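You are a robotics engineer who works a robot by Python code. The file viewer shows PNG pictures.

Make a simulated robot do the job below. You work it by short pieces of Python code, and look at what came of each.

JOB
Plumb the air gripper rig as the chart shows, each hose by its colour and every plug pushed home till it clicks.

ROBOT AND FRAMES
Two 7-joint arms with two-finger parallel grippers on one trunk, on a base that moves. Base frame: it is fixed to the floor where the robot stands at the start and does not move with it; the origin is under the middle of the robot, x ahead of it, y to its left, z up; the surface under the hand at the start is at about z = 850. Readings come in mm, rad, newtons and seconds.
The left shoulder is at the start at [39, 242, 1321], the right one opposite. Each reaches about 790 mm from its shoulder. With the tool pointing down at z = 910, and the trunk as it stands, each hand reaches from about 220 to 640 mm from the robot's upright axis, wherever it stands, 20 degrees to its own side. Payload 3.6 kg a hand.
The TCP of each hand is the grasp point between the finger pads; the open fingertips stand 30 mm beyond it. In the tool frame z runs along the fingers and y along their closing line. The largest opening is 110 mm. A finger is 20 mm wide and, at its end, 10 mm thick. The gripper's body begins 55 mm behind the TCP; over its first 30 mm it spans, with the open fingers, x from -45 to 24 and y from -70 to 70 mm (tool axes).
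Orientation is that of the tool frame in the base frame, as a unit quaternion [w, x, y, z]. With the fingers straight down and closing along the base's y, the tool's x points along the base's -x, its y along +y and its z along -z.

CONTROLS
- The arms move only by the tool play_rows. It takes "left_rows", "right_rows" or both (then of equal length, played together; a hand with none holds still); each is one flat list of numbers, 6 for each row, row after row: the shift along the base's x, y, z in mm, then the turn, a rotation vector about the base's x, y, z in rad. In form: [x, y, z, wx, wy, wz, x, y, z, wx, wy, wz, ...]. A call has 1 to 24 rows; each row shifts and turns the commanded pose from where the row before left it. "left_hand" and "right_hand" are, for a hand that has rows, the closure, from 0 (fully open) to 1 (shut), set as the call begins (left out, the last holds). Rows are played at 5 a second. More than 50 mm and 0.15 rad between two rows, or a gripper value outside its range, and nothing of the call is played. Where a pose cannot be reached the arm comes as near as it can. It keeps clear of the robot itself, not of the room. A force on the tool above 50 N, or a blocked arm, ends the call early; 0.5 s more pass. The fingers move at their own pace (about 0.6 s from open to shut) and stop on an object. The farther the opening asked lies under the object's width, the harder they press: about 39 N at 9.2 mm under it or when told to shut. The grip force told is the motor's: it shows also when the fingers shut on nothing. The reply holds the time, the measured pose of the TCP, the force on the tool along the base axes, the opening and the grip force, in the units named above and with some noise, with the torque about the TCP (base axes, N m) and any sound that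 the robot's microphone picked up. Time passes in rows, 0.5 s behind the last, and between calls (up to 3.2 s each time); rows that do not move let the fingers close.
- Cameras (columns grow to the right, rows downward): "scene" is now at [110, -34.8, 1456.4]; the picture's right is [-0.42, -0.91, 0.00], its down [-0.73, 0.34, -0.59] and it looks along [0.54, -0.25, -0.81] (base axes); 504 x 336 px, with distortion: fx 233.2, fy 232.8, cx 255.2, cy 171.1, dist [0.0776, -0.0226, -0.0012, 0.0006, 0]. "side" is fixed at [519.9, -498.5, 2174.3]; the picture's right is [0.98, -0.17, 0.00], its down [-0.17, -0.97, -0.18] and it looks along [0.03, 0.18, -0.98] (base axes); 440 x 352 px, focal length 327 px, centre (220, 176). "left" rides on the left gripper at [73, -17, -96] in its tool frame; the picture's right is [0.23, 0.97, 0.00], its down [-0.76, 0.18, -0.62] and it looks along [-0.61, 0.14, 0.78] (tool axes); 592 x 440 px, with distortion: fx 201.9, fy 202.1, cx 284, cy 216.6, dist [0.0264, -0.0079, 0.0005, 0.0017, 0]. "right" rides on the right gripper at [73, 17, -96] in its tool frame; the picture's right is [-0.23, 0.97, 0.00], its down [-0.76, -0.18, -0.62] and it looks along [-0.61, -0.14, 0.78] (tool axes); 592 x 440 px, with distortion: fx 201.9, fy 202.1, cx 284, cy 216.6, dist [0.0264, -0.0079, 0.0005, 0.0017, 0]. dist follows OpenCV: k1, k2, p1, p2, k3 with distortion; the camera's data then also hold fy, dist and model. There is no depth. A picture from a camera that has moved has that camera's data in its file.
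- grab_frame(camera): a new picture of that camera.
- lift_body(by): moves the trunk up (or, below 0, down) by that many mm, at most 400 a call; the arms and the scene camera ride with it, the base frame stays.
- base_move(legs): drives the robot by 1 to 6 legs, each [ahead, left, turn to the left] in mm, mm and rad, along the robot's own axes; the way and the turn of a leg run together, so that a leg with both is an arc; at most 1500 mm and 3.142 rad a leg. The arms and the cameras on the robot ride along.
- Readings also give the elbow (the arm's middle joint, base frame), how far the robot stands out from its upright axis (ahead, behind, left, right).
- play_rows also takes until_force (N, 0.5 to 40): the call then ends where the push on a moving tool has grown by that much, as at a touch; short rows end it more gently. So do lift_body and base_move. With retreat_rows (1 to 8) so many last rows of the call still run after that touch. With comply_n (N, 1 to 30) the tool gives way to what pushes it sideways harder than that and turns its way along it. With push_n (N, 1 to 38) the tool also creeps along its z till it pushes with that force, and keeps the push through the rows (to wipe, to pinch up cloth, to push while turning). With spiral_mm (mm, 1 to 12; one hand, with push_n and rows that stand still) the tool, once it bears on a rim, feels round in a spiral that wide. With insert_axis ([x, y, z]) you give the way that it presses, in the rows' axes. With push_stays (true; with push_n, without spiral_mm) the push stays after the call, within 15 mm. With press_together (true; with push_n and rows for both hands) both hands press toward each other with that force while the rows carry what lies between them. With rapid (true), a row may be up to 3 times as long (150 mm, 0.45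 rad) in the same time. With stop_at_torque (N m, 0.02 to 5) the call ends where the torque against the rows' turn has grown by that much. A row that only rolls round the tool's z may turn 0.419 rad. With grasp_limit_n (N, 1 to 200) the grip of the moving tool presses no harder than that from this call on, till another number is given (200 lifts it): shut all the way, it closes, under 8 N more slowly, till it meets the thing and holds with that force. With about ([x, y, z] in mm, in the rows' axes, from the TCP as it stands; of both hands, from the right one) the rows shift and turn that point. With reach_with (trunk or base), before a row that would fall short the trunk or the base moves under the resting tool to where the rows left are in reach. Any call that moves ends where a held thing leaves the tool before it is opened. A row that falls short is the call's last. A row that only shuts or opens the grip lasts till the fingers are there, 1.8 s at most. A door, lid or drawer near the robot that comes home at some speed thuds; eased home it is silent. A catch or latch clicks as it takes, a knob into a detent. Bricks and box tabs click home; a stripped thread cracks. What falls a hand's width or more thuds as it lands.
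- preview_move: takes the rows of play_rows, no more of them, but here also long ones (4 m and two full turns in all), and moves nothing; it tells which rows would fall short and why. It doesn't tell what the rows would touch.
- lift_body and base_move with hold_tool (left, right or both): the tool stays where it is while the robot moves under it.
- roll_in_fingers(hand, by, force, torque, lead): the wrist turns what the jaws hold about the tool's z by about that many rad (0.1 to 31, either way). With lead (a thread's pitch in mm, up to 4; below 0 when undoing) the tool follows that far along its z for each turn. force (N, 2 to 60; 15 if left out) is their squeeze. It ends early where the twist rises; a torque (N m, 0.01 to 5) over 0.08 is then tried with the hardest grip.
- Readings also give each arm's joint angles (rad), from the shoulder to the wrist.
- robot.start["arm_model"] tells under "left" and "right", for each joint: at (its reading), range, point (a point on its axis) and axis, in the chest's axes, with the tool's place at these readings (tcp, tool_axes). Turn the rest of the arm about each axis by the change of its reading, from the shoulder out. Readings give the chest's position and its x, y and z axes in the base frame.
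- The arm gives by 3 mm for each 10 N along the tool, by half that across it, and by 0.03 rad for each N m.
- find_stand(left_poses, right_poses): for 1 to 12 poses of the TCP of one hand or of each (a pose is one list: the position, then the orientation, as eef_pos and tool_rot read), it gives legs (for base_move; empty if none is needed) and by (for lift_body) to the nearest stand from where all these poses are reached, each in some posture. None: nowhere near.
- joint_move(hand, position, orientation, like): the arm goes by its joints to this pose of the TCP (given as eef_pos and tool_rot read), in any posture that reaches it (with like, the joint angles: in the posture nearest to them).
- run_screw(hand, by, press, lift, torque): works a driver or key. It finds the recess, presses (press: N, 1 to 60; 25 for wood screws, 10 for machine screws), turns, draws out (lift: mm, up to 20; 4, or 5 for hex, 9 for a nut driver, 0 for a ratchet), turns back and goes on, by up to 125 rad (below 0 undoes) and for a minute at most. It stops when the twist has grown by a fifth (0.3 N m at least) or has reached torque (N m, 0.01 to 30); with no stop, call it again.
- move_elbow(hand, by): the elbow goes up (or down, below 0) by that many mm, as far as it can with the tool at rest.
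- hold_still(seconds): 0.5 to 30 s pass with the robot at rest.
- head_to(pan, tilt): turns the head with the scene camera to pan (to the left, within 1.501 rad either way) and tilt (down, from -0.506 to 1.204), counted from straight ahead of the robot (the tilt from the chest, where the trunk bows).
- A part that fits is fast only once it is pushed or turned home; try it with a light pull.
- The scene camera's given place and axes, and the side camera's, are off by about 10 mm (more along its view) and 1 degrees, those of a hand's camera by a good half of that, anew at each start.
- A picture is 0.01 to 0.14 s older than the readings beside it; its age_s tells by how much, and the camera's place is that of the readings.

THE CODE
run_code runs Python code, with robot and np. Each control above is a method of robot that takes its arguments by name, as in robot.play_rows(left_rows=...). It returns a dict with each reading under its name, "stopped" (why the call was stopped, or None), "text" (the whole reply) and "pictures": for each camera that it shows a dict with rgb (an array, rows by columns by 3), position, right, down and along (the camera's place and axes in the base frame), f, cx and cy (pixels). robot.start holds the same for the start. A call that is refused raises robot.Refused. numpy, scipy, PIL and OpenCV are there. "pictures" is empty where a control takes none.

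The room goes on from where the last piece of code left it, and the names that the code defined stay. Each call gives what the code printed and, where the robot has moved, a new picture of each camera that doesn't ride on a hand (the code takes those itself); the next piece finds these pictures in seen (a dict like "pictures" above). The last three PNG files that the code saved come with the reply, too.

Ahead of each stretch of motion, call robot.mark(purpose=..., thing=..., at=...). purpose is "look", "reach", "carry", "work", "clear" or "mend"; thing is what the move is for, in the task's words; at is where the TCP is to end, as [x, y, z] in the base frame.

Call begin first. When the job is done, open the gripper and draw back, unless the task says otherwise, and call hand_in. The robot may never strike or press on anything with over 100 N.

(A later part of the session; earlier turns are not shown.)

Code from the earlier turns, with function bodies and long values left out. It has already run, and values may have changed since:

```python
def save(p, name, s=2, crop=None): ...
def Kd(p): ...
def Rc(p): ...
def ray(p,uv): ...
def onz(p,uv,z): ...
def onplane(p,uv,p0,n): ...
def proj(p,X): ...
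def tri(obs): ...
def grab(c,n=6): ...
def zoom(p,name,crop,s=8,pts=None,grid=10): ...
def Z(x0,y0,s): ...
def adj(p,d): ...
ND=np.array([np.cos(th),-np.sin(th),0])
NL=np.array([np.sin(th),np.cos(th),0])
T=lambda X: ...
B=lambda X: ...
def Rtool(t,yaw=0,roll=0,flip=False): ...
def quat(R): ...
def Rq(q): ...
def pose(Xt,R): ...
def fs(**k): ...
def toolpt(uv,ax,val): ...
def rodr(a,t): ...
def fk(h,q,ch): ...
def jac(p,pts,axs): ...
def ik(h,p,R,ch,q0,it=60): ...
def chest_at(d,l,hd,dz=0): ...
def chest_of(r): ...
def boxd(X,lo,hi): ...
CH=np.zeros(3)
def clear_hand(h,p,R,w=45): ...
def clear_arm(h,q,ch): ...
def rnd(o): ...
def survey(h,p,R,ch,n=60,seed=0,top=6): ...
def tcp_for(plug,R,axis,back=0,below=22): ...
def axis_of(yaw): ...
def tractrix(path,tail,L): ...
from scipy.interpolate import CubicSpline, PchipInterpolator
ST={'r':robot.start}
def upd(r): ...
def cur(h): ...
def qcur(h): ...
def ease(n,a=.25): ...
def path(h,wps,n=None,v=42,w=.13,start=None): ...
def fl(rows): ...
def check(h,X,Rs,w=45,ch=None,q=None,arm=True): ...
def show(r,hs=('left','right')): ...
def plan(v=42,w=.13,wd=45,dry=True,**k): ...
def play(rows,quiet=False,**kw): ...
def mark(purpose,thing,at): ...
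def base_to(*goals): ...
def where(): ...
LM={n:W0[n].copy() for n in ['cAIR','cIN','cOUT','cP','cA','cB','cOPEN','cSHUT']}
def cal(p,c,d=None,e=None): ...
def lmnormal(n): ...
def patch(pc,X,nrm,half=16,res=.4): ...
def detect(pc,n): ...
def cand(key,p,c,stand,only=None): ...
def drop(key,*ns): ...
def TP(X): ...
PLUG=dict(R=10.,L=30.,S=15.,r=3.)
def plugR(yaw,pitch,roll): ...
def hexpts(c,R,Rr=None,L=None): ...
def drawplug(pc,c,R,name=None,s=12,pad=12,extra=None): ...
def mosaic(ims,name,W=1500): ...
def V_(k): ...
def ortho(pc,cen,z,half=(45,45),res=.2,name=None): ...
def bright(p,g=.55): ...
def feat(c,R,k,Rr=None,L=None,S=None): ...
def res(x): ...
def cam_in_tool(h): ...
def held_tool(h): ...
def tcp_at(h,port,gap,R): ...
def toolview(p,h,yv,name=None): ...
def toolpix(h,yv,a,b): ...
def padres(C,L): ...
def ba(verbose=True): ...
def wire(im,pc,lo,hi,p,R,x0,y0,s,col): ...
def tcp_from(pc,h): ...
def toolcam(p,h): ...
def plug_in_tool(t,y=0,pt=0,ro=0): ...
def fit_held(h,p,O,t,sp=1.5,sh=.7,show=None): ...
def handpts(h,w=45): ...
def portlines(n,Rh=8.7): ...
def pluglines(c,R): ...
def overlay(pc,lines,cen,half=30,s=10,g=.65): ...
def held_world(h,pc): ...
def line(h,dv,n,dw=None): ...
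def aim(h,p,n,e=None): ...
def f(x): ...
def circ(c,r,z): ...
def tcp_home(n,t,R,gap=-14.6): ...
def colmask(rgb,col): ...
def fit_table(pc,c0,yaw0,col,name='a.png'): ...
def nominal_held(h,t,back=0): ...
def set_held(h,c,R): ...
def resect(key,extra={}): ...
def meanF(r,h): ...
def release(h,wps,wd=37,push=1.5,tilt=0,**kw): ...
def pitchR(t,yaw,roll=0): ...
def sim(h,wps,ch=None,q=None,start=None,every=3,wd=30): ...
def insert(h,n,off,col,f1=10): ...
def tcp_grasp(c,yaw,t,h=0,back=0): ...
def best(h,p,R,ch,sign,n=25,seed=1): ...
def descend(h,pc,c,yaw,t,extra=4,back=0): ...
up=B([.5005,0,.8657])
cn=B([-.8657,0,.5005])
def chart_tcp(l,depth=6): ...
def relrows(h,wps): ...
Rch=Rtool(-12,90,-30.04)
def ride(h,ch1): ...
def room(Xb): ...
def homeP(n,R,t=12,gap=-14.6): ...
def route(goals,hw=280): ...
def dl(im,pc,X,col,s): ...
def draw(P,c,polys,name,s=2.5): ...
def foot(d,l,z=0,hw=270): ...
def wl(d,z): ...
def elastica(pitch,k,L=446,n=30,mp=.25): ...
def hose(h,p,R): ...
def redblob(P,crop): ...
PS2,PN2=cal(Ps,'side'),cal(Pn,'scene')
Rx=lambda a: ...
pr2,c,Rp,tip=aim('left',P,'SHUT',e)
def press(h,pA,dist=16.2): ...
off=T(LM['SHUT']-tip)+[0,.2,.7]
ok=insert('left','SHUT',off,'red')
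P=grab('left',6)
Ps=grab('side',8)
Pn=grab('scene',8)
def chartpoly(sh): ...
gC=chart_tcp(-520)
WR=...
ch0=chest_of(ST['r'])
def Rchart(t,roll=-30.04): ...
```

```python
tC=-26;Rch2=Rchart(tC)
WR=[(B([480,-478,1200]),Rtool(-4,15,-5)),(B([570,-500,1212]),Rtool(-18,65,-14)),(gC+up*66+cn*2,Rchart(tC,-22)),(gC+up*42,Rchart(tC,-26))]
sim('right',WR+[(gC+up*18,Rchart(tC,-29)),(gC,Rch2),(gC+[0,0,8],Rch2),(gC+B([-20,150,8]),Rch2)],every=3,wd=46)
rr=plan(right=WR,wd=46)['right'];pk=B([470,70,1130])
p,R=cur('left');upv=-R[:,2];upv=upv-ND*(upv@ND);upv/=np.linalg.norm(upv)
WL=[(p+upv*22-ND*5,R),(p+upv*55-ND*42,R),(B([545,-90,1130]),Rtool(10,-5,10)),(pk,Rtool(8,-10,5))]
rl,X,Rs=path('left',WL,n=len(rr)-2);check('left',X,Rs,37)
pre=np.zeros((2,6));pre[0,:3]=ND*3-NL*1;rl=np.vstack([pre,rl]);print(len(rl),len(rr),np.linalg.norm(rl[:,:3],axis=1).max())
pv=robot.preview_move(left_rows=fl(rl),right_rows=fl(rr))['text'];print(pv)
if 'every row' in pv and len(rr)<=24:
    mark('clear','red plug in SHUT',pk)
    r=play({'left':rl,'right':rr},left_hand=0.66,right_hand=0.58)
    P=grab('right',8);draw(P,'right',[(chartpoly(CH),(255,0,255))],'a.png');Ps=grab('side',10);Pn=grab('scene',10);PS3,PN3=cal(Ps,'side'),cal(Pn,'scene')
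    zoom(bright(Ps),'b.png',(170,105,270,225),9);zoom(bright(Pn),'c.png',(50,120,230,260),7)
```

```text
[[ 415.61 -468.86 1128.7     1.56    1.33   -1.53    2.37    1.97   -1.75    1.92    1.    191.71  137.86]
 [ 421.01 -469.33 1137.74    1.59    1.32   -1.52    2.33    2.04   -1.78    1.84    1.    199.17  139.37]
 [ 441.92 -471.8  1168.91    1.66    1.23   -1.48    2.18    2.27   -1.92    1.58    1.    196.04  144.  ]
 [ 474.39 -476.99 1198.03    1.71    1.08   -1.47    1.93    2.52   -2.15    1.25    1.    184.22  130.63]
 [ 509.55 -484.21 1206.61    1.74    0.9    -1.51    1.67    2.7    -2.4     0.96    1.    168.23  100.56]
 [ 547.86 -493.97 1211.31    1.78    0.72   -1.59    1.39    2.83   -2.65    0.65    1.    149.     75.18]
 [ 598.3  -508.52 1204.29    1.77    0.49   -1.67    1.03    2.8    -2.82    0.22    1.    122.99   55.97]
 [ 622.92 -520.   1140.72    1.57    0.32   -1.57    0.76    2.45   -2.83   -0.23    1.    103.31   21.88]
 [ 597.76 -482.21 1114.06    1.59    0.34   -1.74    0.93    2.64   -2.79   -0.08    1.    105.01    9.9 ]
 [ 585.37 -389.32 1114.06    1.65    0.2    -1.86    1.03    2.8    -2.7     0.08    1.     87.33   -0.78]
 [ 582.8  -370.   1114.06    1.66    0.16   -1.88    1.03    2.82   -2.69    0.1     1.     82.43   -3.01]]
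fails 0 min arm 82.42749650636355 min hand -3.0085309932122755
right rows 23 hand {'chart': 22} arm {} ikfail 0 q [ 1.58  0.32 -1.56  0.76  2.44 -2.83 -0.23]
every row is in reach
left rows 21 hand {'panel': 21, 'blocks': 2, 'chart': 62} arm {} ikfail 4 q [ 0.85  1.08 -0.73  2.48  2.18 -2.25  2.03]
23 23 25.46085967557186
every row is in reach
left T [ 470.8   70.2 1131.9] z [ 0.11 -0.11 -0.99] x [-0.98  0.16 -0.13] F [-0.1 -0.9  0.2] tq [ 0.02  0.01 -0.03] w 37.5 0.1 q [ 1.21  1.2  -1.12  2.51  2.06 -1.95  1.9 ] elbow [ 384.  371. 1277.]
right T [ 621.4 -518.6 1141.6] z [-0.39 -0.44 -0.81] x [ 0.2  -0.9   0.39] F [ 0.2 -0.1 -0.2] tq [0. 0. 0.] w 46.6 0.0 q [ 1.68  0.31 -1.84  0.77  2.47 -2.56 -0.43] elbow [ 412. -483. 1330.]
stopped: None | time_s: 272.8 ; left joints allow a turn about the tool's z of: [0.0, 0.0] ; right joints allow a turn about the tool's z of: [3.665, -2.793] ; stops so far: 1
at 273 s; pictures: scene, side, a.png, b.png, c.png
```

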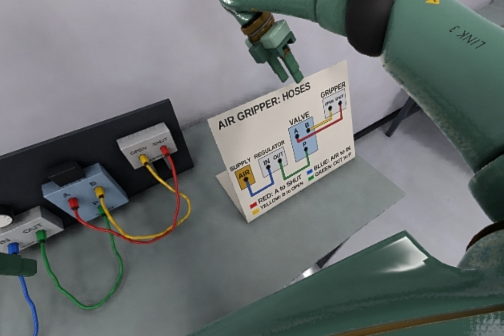

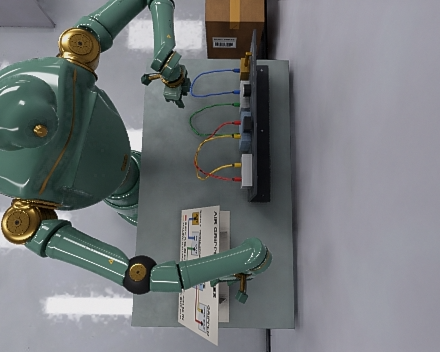

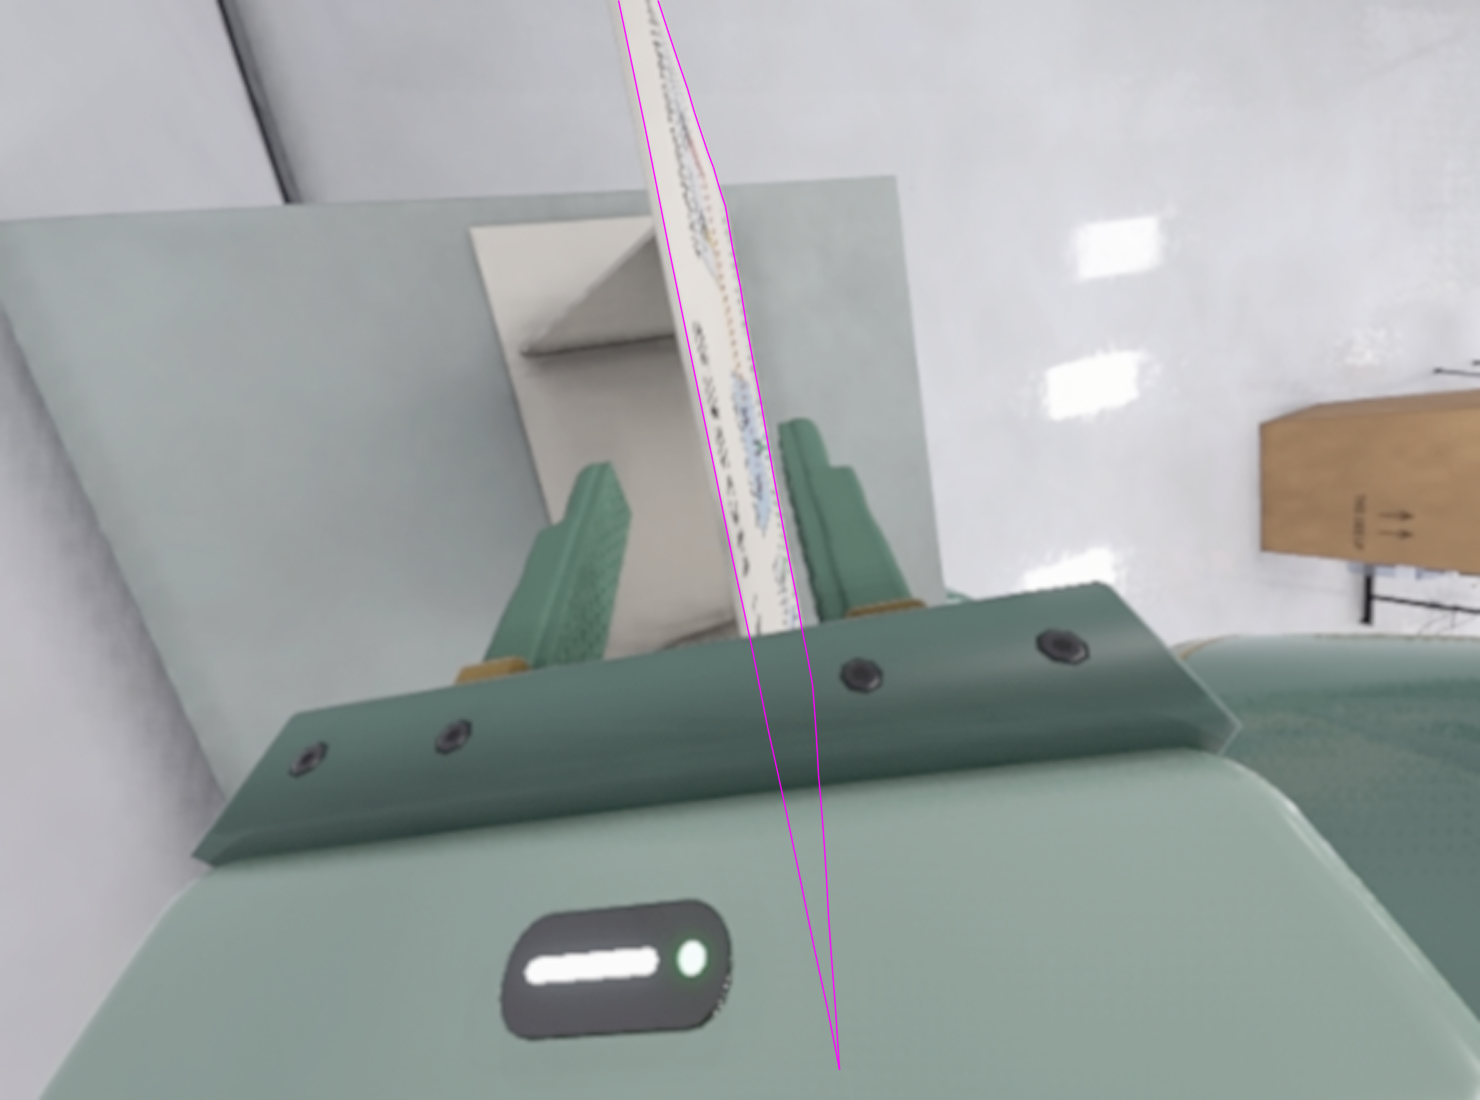

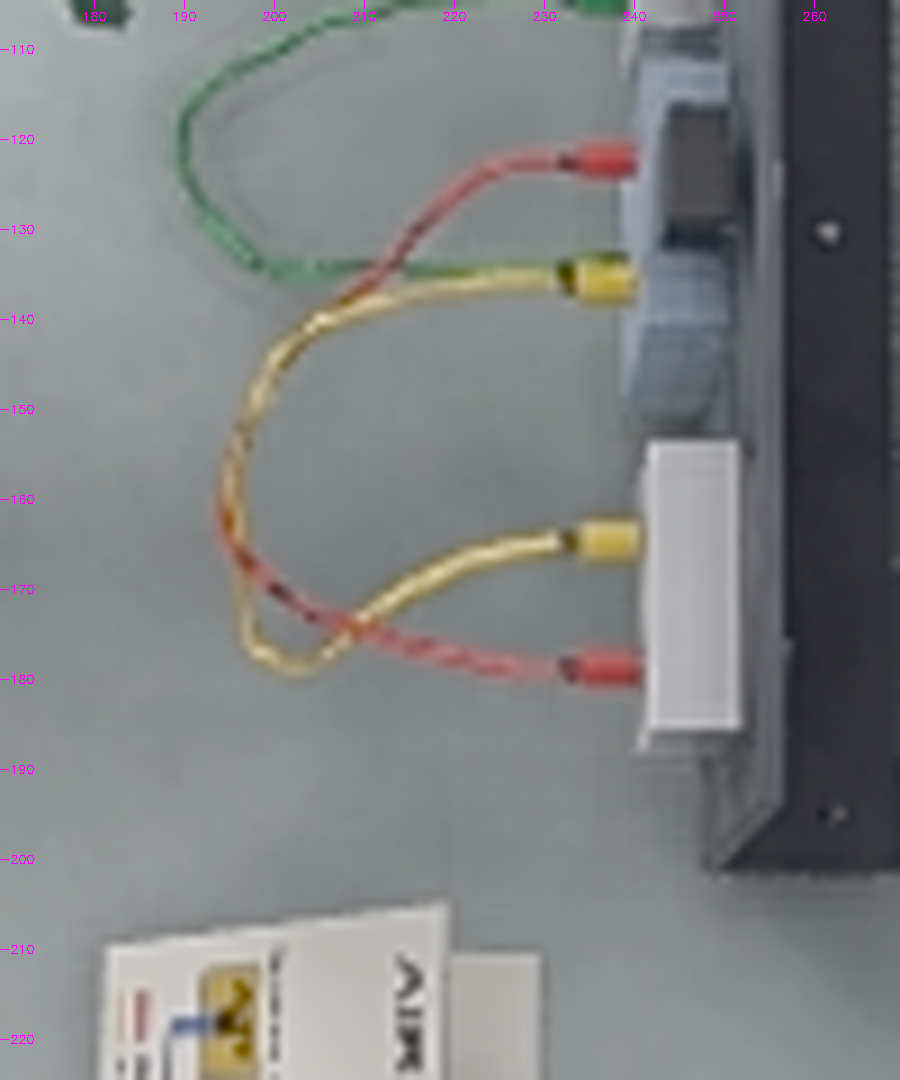

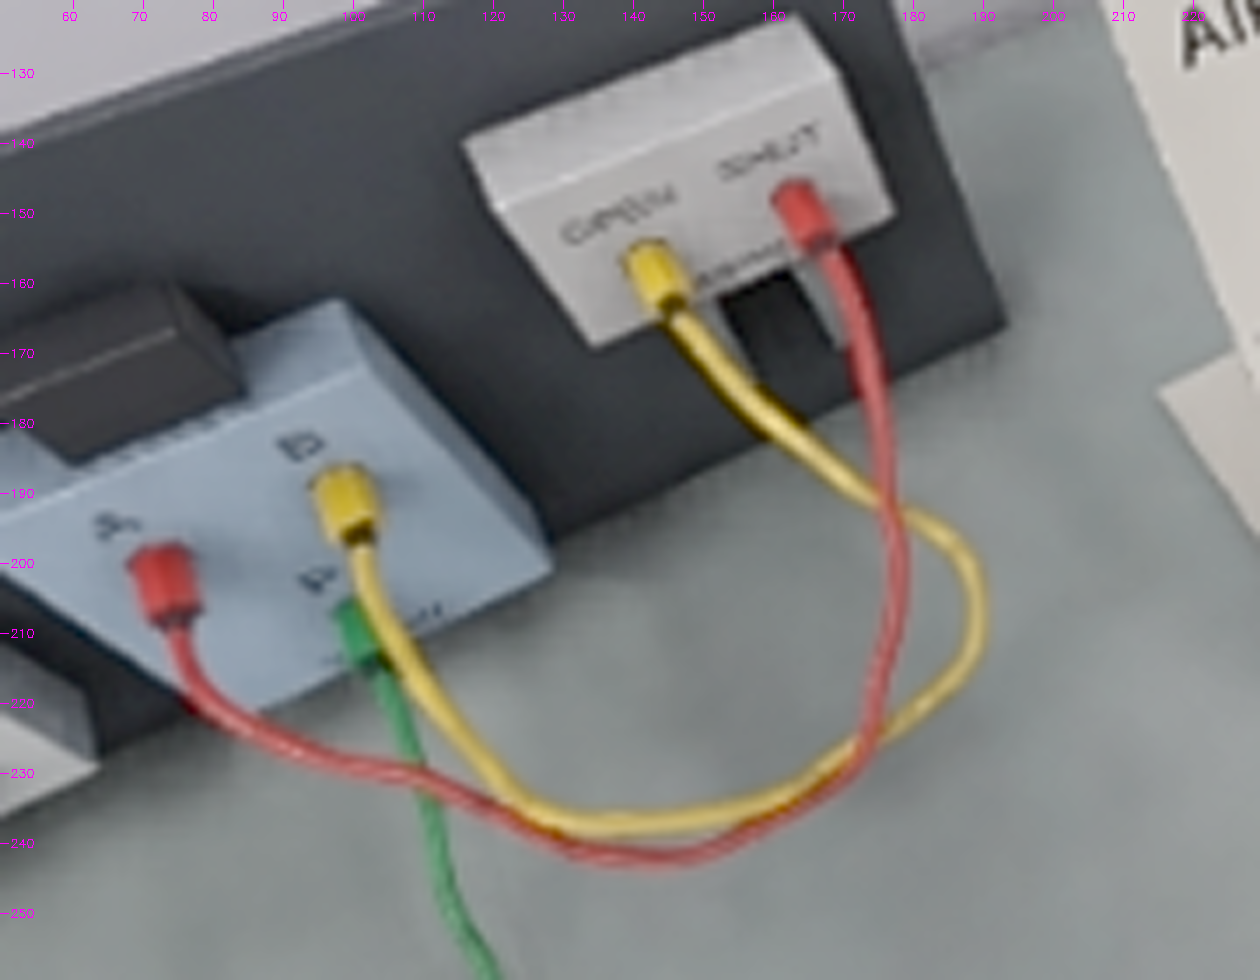

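```python
def dens(P,n=200):
    P=np.array(P,float);u=np.r_[0,np.cumsum(np.linalg.norm(np.diff(P,axis=0),axis=1))];return PchipInterpolator(u,P)(np.linspace(0,u[-1],n))
def curve3(Us,Un):
    Un=dens(Un);out=[];j0=0
    for u in Us:
        Z=np.arange(860,1030,1.);X=np.array([onz(PS3,u,z) for z in Z]);V=proj(PN3,X);D=np.linalg.norm(V[:,None]-Un[None],axis=2);i,j=np.unravel_index(D.argmin(),D.shape);out.append(np.r_[T(X[i]),D[i,j]])
    return np.array(out)
Y=curve3([(230,164.7),(220,167),(212,171.5),(207,176),(202,178.7),(198,176.5),(196.5,172),(196,165),(195.5,158)],[(146,164),(152,171.5),(160,179.5),(168,186),(176,191.5),(185,197),(189,203),(189.3,210),(186,217),(180,222),(172,227),(160,233),(148,236.3),(135,237)])
Rd=curve3([(230,179),(220,178),(212,175.3),(205,172.7),(200,170),(196,166),(194,161)],[(168,155),(172,165),(175,178),(177,192),(177.3,204),(175.5,216),(173,226),(168,231.5),(158,237.5),(146,242)])
def behind(X,dd=0): return (X[:,0]-dd-455)*.863-(X[:,2]-854)*.505
print(np.c_[Y,behind(Y)].round(1));print(np.c_[Rd,behind(Rd)].round(1))
for nm,uv in(('gusset foot',(390/2.5,100/2.5)),): pass
pc=cal(P,'right');print('right gusset back foot',T(onz(pc,(522/2.5,353/2.5),853)),'base corner',T(onz(pc,(471/2.5,228/2.5),853)))
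print('left gusset (side)',T(onz(PS2,(226.5,232.5),860)),T(onz(PN2,(43.5,123),853)))
```

```text
[[ 642.9 -139.5 1021.     0.1   77.8]
 [ 607.3 -146.5 1012.     0.1   51.7]
 [ 578.4 -159.4  991.     0.1   37.3]
 [ 555.5 -154.9  868.     0.2   79.7]
 [ 539.7 -178.3  941.     0.    29.2]
 [ 527.9 -179.   993.     0.1   -7.3]
 [ 517.6 -151.1  932.     0.2   14.6]
 [ 515.  -124.   933.     0.1   11.9]
 [ 512.8  -97.8  939.     0.1    7. ]]
[[ 643.3 -191.2 1021.     0.1   78.2]
 [ 607.9 -181.6  982.     0.1   67.3]
 [ 577.8 -167.5  957.     0.    53.9]
 [ 551.7 -159.5  965.     0.1   27.4]
 [ 532.5 -148.5  960.     0.    13.4]
 [ 515.8 -129.7  942.     0.1    8. ]
 [ 507.2 -109.2  937.     0.1    3.2]]
right gusset back foot [ 635.71 -625.51  853.  ] base corner [ 646.31 -708.86  853.  ]
left gusset (side) [ 636.43 -377.72  860.  ] [ 635.83 -374.34  853.  ]
at 273 s; pictures: none, as the robot has not moved
```

```python
W=[(gC+up*18,Rchart(tC,-29)),(gC,Rch2)]
rows=plan(left=None,dry=False) if False else plan(right=W,v=14,wd=46)
if 'every row' in robot.preview_move(right_rows=fl(rows['right']))['text']:
    mark('reach','chart',gC)
    r=play(rows);print(T(cur('right')[0]-gC),(cur('right')[0]-gC)@cn)
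    P=grab('right',6);draw(P,'right',[(chartpoly(CH),(255,0,255))],'a.png')
```

```text
right rows 4 hand {'chart': 18} arm {} ikfail 0 q [ 1.62  0.34 -1.87  0.83  2.47 -2.55 -0.41]
every row is in reach
right T [ 604.3 -520.6 1107.8] z [-0.45 -0.44 -0.78] x [ 0.22 -0.9   0.38] F [-0.7 -0.1 -0.3] tq [ 0.03 -0.    0.02] w 46.6 0.1 q [ 1.62  0.34 -1.87  0.81  2.48 -2.56 -0.41] elbow [ 409. -487. 1312.]
stopped: None | time_s: 274.0 ; right joints allow a turn about the tool's z of: [3.665, -2.793] ; stops so far: 1
[ 1.5  -0.61  1.74] -0.4294863995316755
at 274 s; pictures: scene, side, a.png
```

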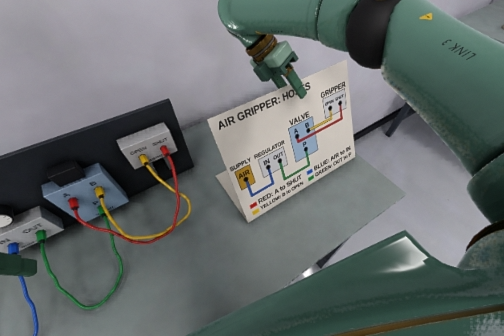

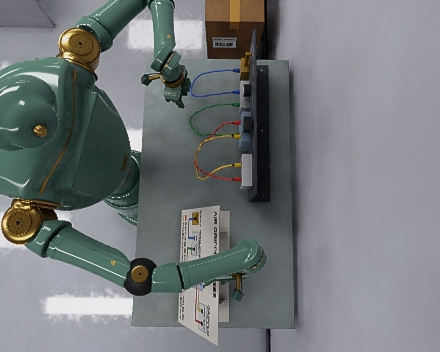

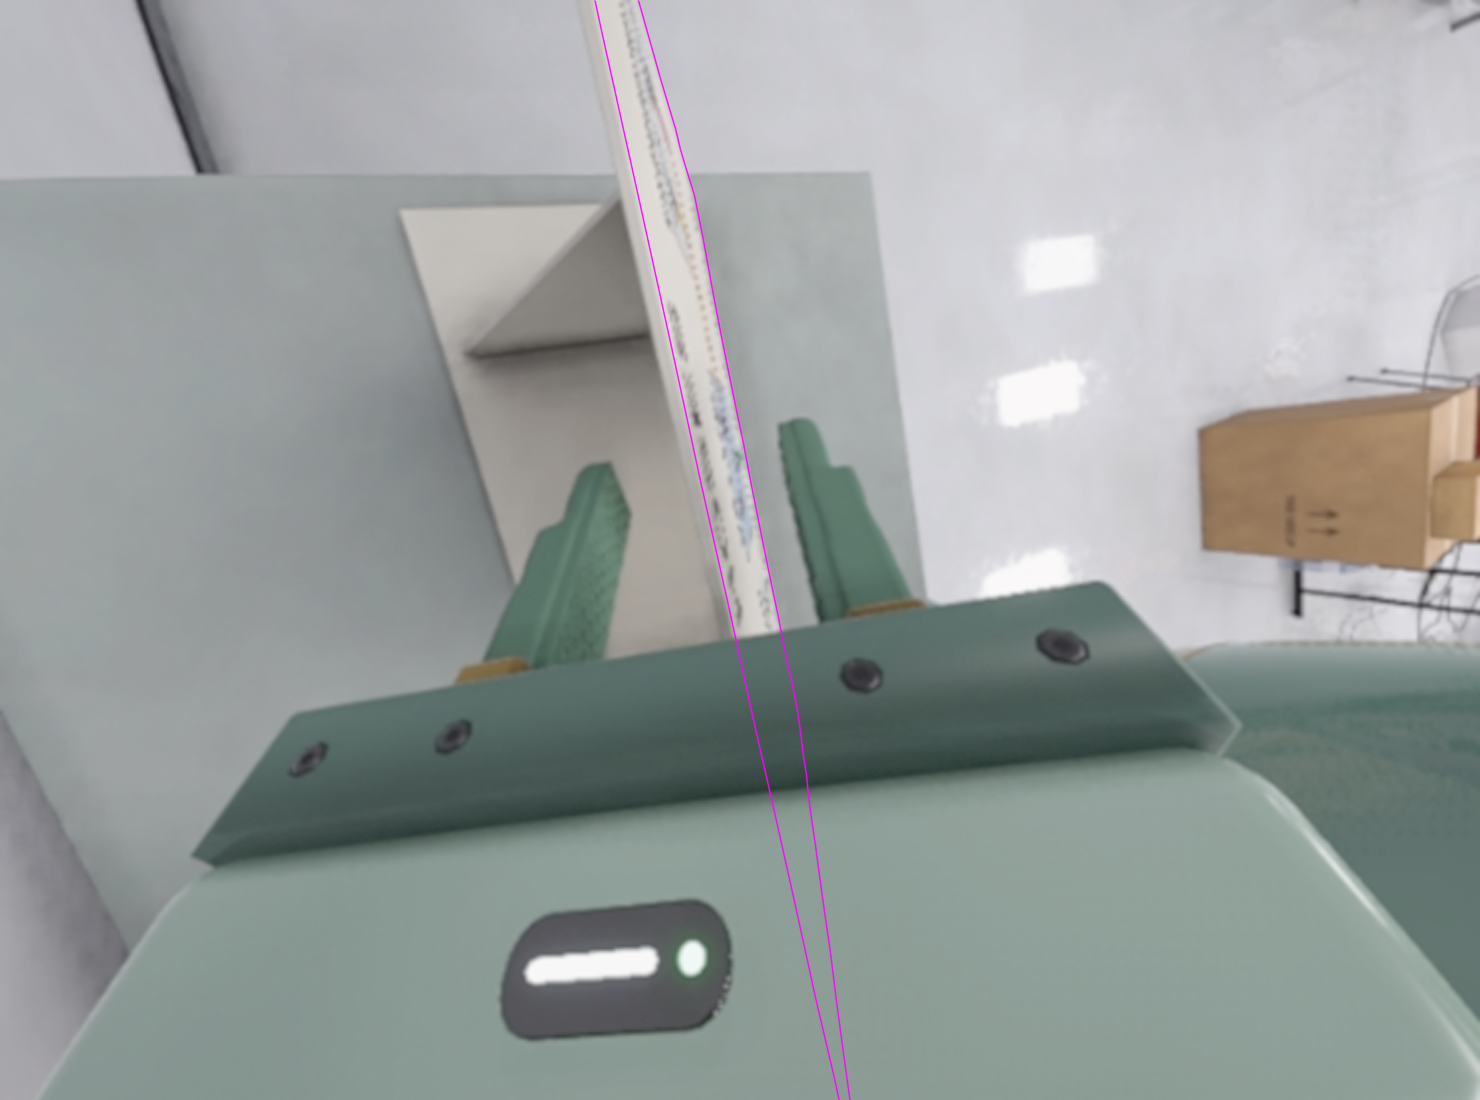

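```python
p0,R0=cur('right');sh=B([-14,160,0])
W=[(p0+B([-2,0,8]),R0),(p0+B([-14,60,9]),R0),(p0+sh+[0,0,8],R0)]
rwc,X,Rs=path('right',W,v=14);dn=np.zeros((3,6));dn[:,2]=-2.8
print(len(rwc),robot.preview_move(right_rows=fl(np.vstack([rwc,dn])))['text'])
r=play({'right':np.zeros((1,6))},right_hand=1.0,grasp_limit_n=39)
print(T(cur('right')[0]-p0))
```

```text
18 every row is in reach
right T [ 604.6 -519.4 1108.4] z [-0.45 -0.44 -0.78] x [ 0.22 -0.9   0.38] F [-0.7  0.4  2.2] tq [ 0.05 -0.02 -0.03] w 2.8 39.0 q [ 1.62  0.34 -1.87  0.81  2.48 -2.56 -0.41] elbow [ 409. -487. 1312.]
stopped: None | time_s: 274.5 ; right joints allow a turn about the tool's z of: [3.665, -2.793] ; stops so far: 1
[0.27 1.18 0.6 ]
at 275 s; pictures: scene, side
```

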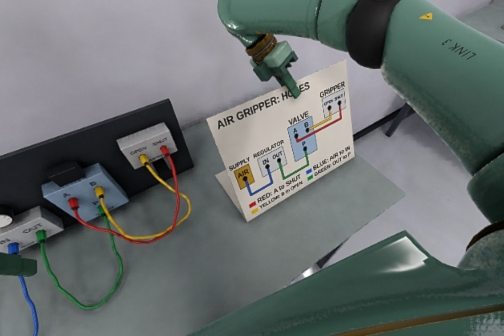

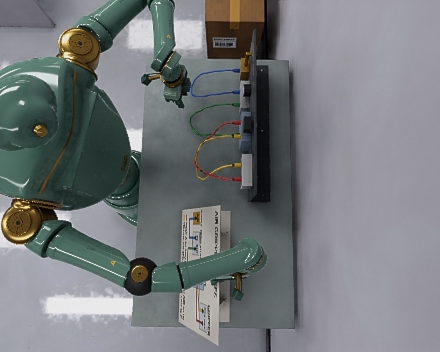

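```python
mark('carry','chart back to its place',p0+sh)
dn=np.zeros((5,6));dn[:3,2]=[-3.5,-3,-1.8]
r=play({'right':np.vstack([rwc,dn])});print(meanF(r,'right'),T(cur('right')[0]-p0))
CHn=CH+np.array([-14,160,0])
Ps=grab('side',8);Pn=grab('scene',8)
draw(Ps,'side',[(chartpoly(CHn),(255,0,255)),(chartpoly(0),(0,160,255))],'a.png',3);draw(Pn,'scene',[(chartpoly(CHn),(255,0,255)),(chartpoly(0),(0,160,255))],'b.png',3)
```

```text
right T [ 590.3 -360.  1108. ] z [-0.45 -0.44 -0.78] x [ 0.21 -0.9   0.38] F [0.5 0.7 1. ] tq [-0.04 -0.13  0.02] w 2.7 38.5 q [ 1.71  0.08 -2.03  0.94  2.8  -2.51 -0.09] elbow [ 434. -414. 1334.]
stopped: None | time_s: 279.2 ; right joints allow a turn about the tool's z of: [3.316, -3.142] ; stops so far: 1
[0.52 0.42 0.36] [-13.99 160.61   0.2 ]
at 279 s; pictures: scene, side, a.png, b.png
```

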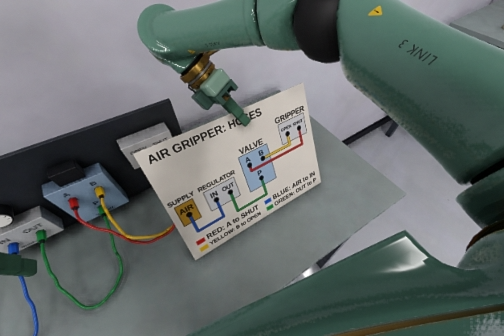

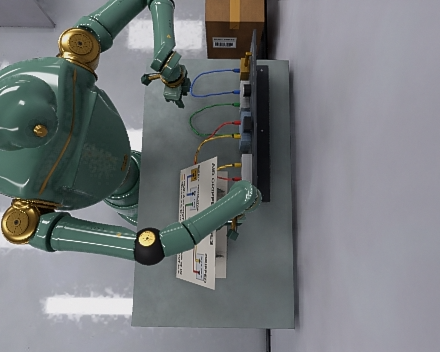

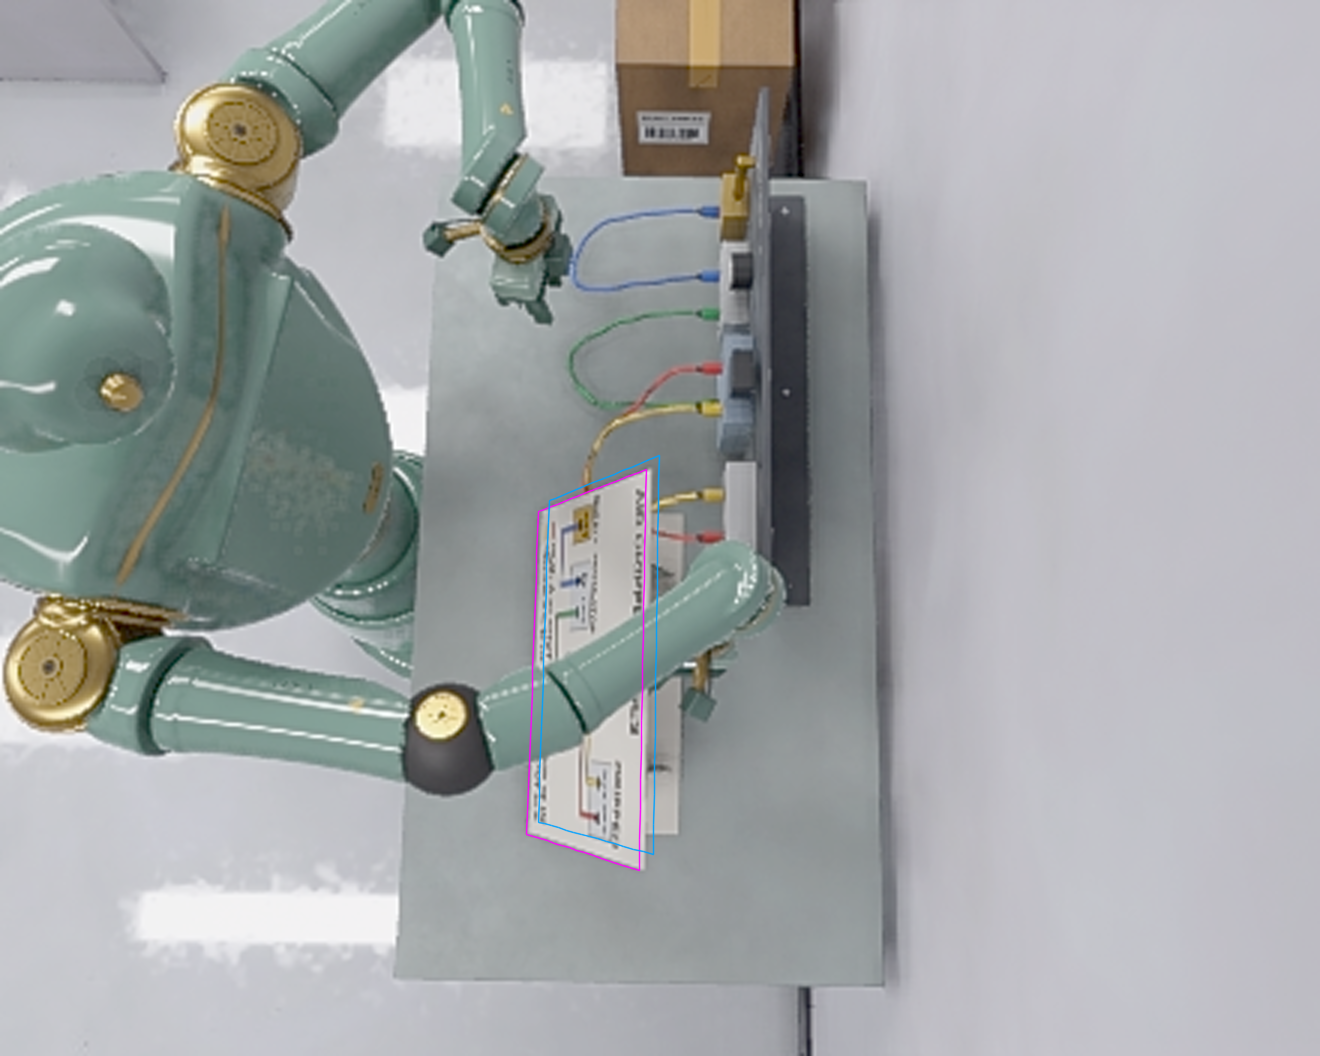

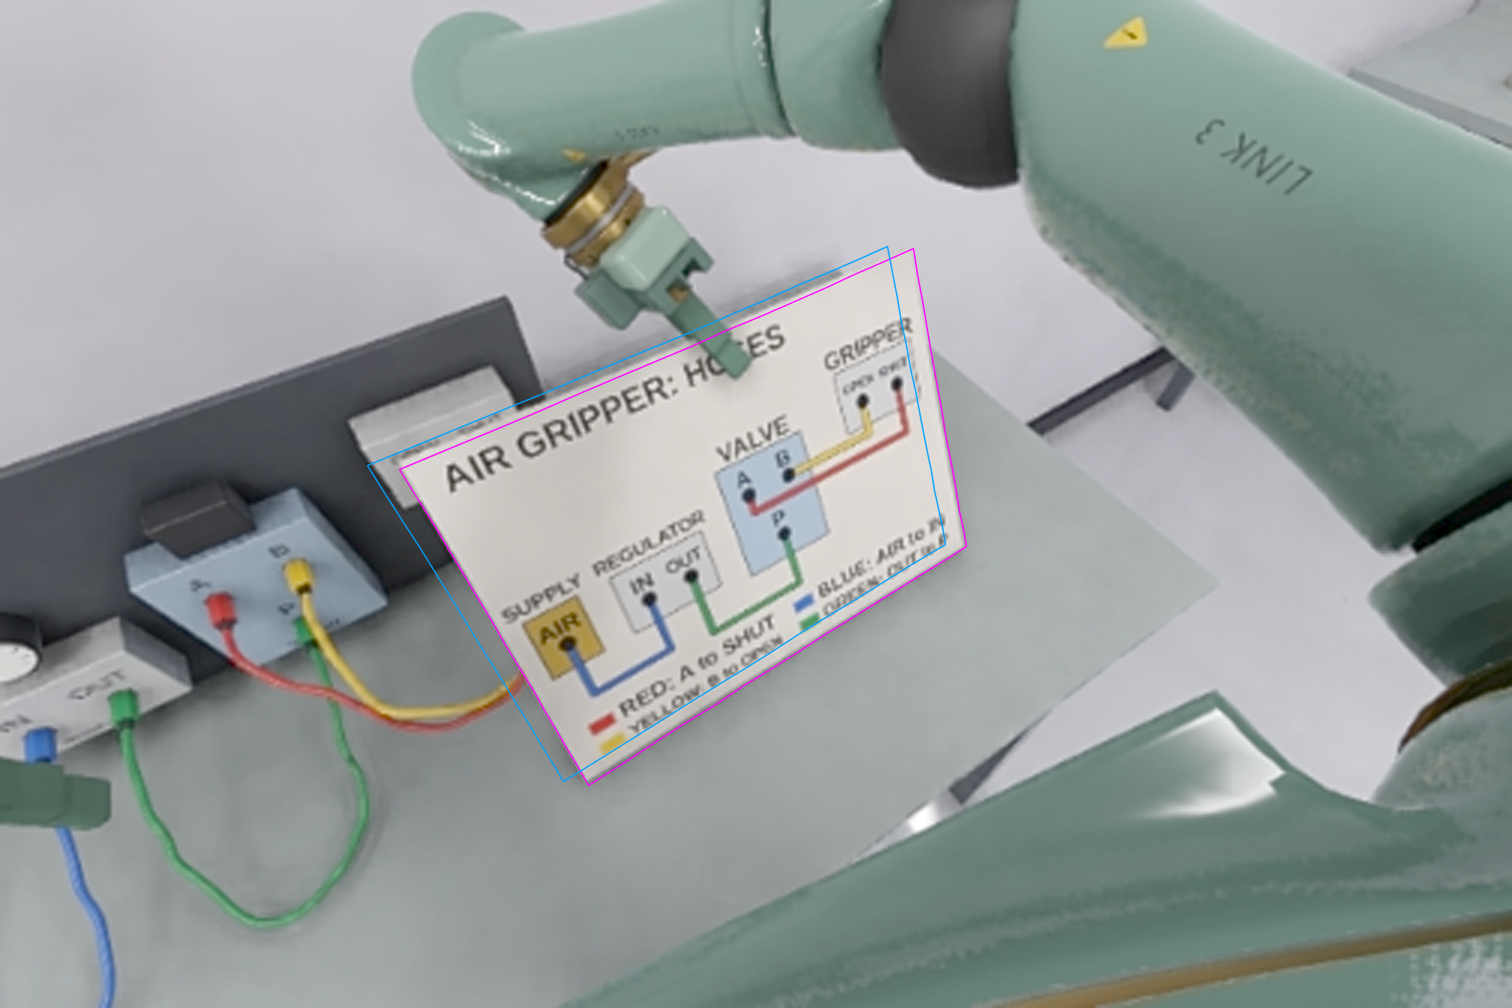

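```python
CH=CHn;p0,R0=cur('right');pk=B([420,-450,1170])
W=[(p0+up*45,Rchart(tC,-24)),(p0+up*80+cn*12,Rchart(-22,-12)),(B([530,-410,1215]),Rtool(-12,60,-3)),(pk,Rtool(-3,35,0))]
sim('right',W,every=3,wd=110)
rw=plan(right=W,wd=110)['right'];rw=np.vstack([np.zeros((2,6)),rw]);print(len(rw))
pv=robot.preview_move(right_rows=fl(rw[:24]))['text'];print(pv)
if 'every row' in pv and len(rw)<=24:
    mark('clear','chart',pk)
    r=play({'right':rw,'left':np.zeros_like(rw)},right_hand=0.0,left_hand=0.0)
    Ps=grab('side',10);Pn=grab('scene',10);Pl=grab('left',8)
    draw(Ps,'side',[(chartpoly(0),(0,160,255))],'a.png',3);save(bright(Pn),'b.png',3);save(bright(Pl),'c.png',2.5)
```

```text
[[ 590.31 -360.   1108.      1.7     0.08   -2.03    0.94    2.8    -2.5    -0.09    1.     71.79   31.08]
 [ 615.03 -359.94 1155.53    1.79    0.1    -1.97    0.96    2.72   -2.47   -0.1     1.     72.98   54.8 ]
 [ 602.   -372.07 1200.65    1.92    0.32   -1.89    1.27    2.62   -2.25    0.1     1.     98.9    78.07]
 [ 525.35 -412.01 1214.84    2.07    0.67   -1.93    1.72    2.59   -2.04    0.45    1.    140.14   71.22]
 [ 439.59 -443.69 1181.43    2.13    1.02   -2.      2.15    2.39   -1.84    0.78    1.    178.63  114.15]
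 [ 420.   -450.   1170.      2.13    1.11   -2.02    2.23    2.33   -1.81    0.84    1.    186.42  127.66]]
fails 0 min arm 69.79504073406196 min hand 31.082345216667896
right rows 14 hand {'panel': 72, 'chart': 31} arm {'self': 70} ikfail 0 q [ 2.13  1.11 -2.02  2.23  2.33 -1.81  0.84]
every row is in reach
16
every row is in reach
right T [ 419.1 -448.6 1169.1] z [-0.04 -0.03 -1.  ] x [-0.82 -0.57  0.05] F [-0.6 -0.1  0.3] tq [0.   0.   0.01] w 109.6 0.0 q [ 2.13  1.1  -2.03  2.23  2.33 -1.8   0.84] elbow [ 226. -650. 1390.]
left T [ 470.5   69.9 1132.3] z [ 0.11 -0.11 -0.99] x [-0.98  0.16 -0.13] F [ 0.1 -0.2 -0.5] tq [-0.03  0.01  0.  ] w 110.4 0.1 q [ 1.21  1.2  -1.13  2.51  2.07 -1.95  1.9 ] elbow [ 384.  371. 1277.]
stopped: None | time_s: 283.8 ; left joints allow a turn about the tool's z of: [5.411, -1.047] ; right joints allow a turn about the tool's z of: [2.269, -4.538] ; stops so far: 1
at 284 s; pictures: scene, side, a.png, b.png, c.png
```

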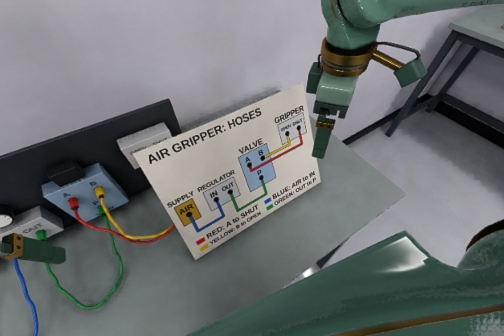

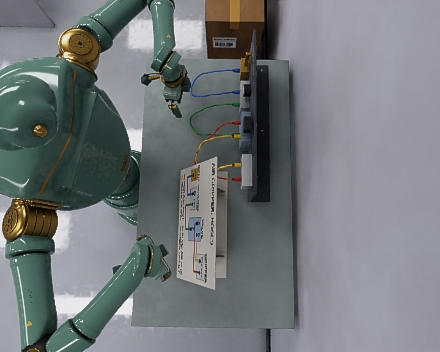

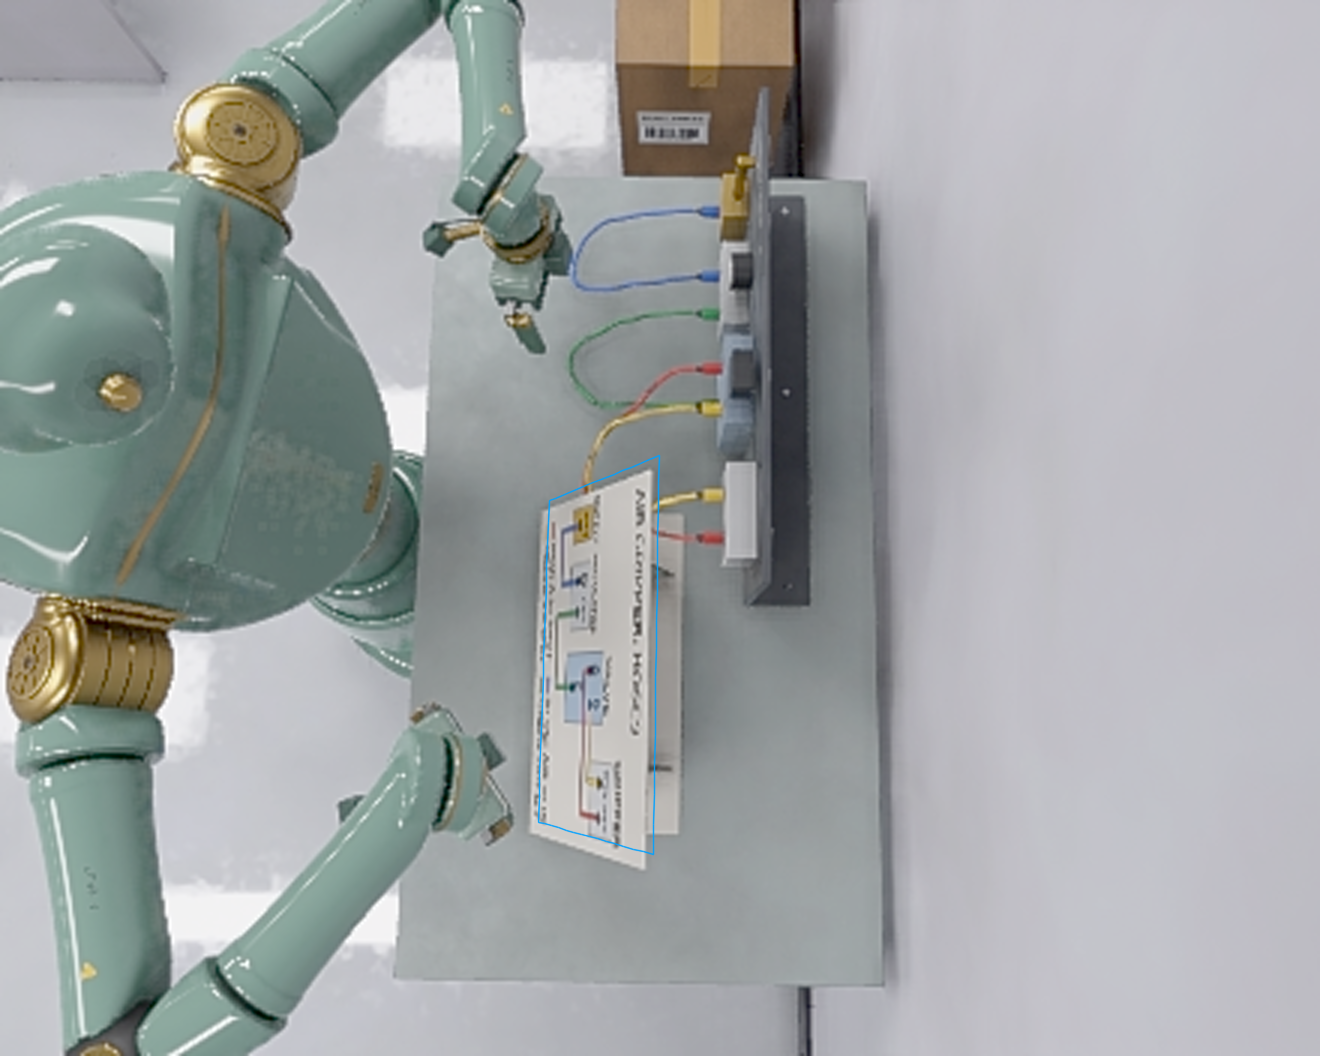

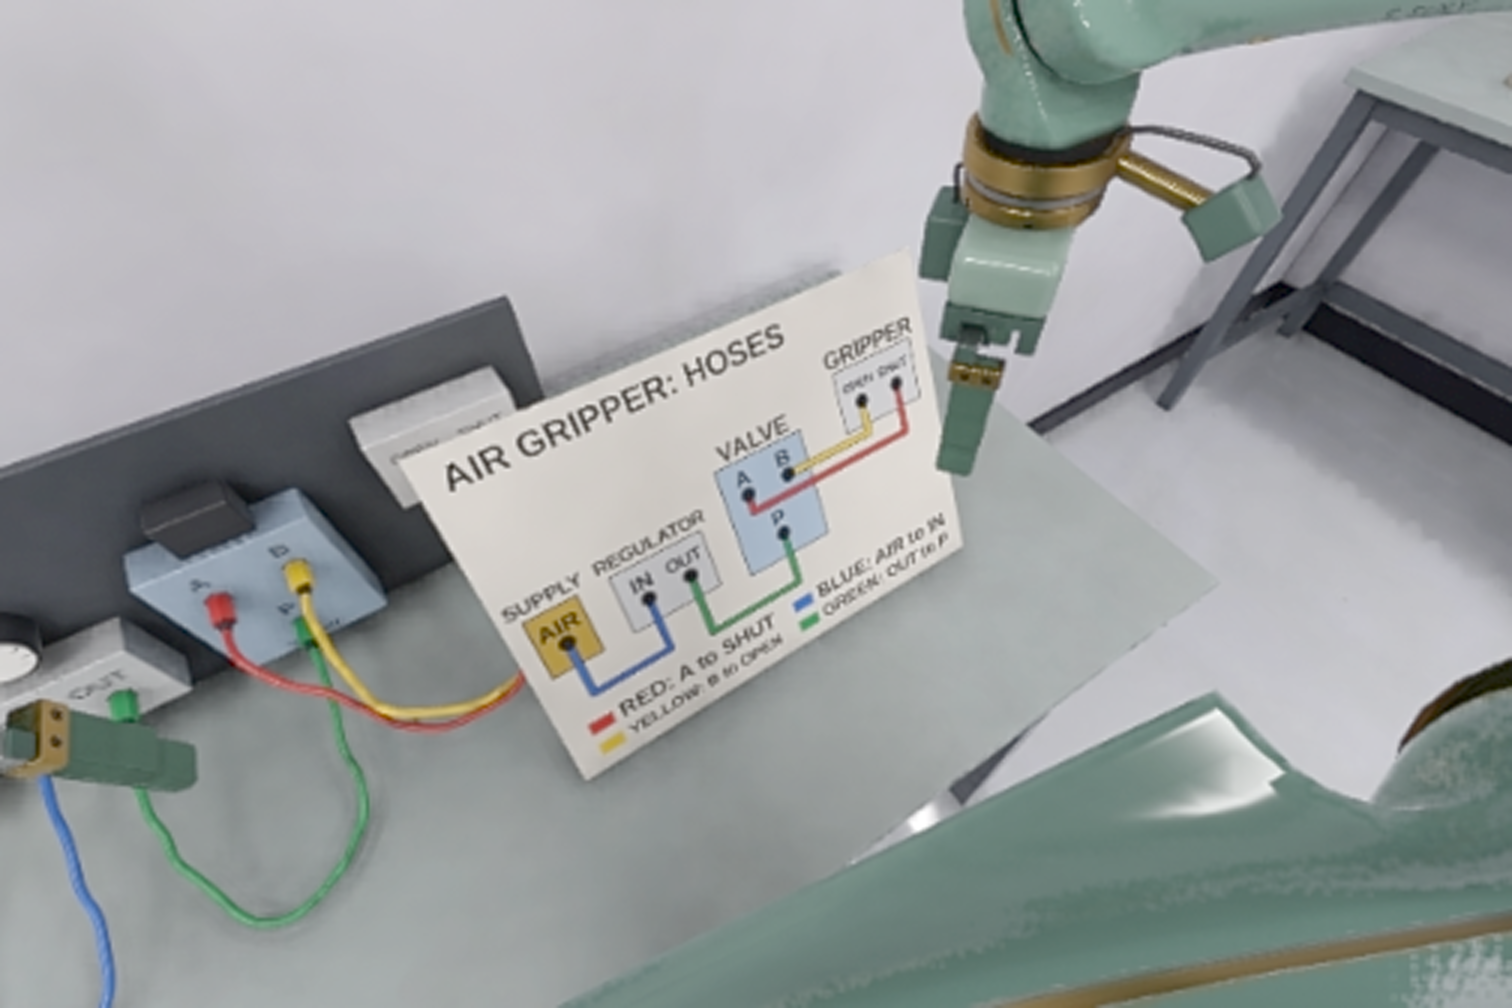

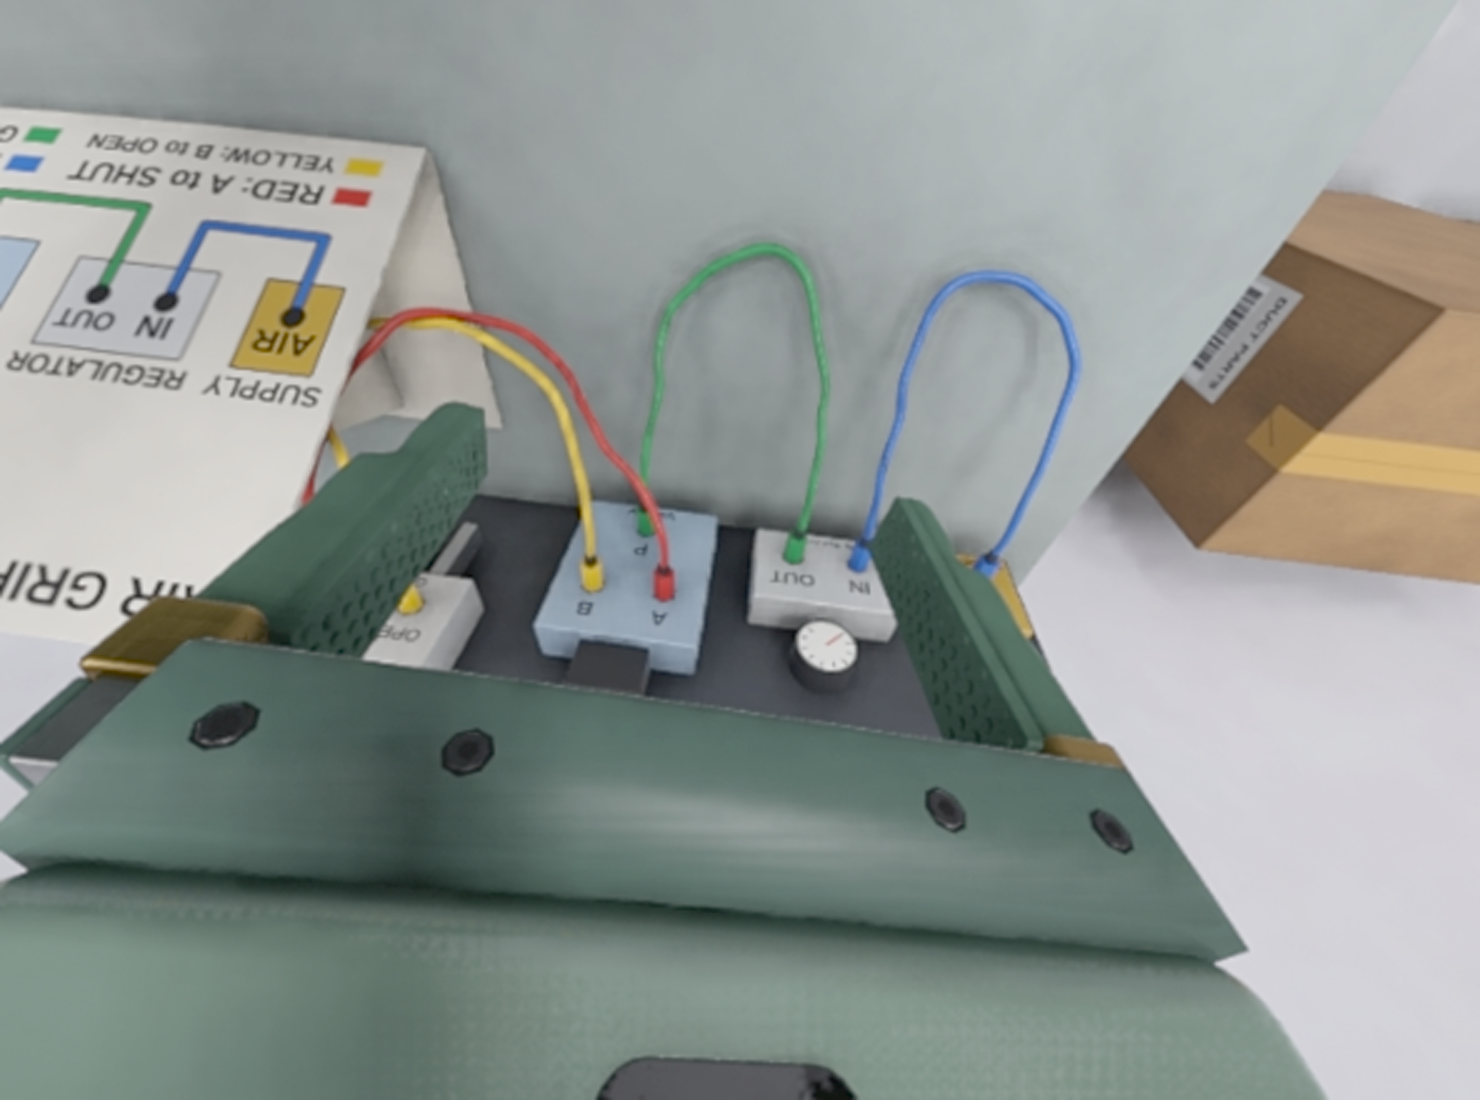

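```python
Ps=grab('side',16);S0=robot.start['pictures']['side']
mosaic([zoom(bright(S0),None,(130,20,310,335),4,grid=20),zoom(bright(Ps),None,(130,20,310,335),4,grid=20)],'a.png',1500)
pc=cal(Ps,'side');ims=[]
for n in ['AIR','IN','OUT','A','B','OPEN','SHUT']:
    cc=LM[n]-ND*(PLUG['L']/2);ims.append(overlay(pc,[(pluglines(cc,plugR(0,0,0))[:-1],(255,255,255))],cc,9,20))
mosaic(ims,'b.png',1500)
```

```text
at 284 s; pictures: a.png, b.png
```

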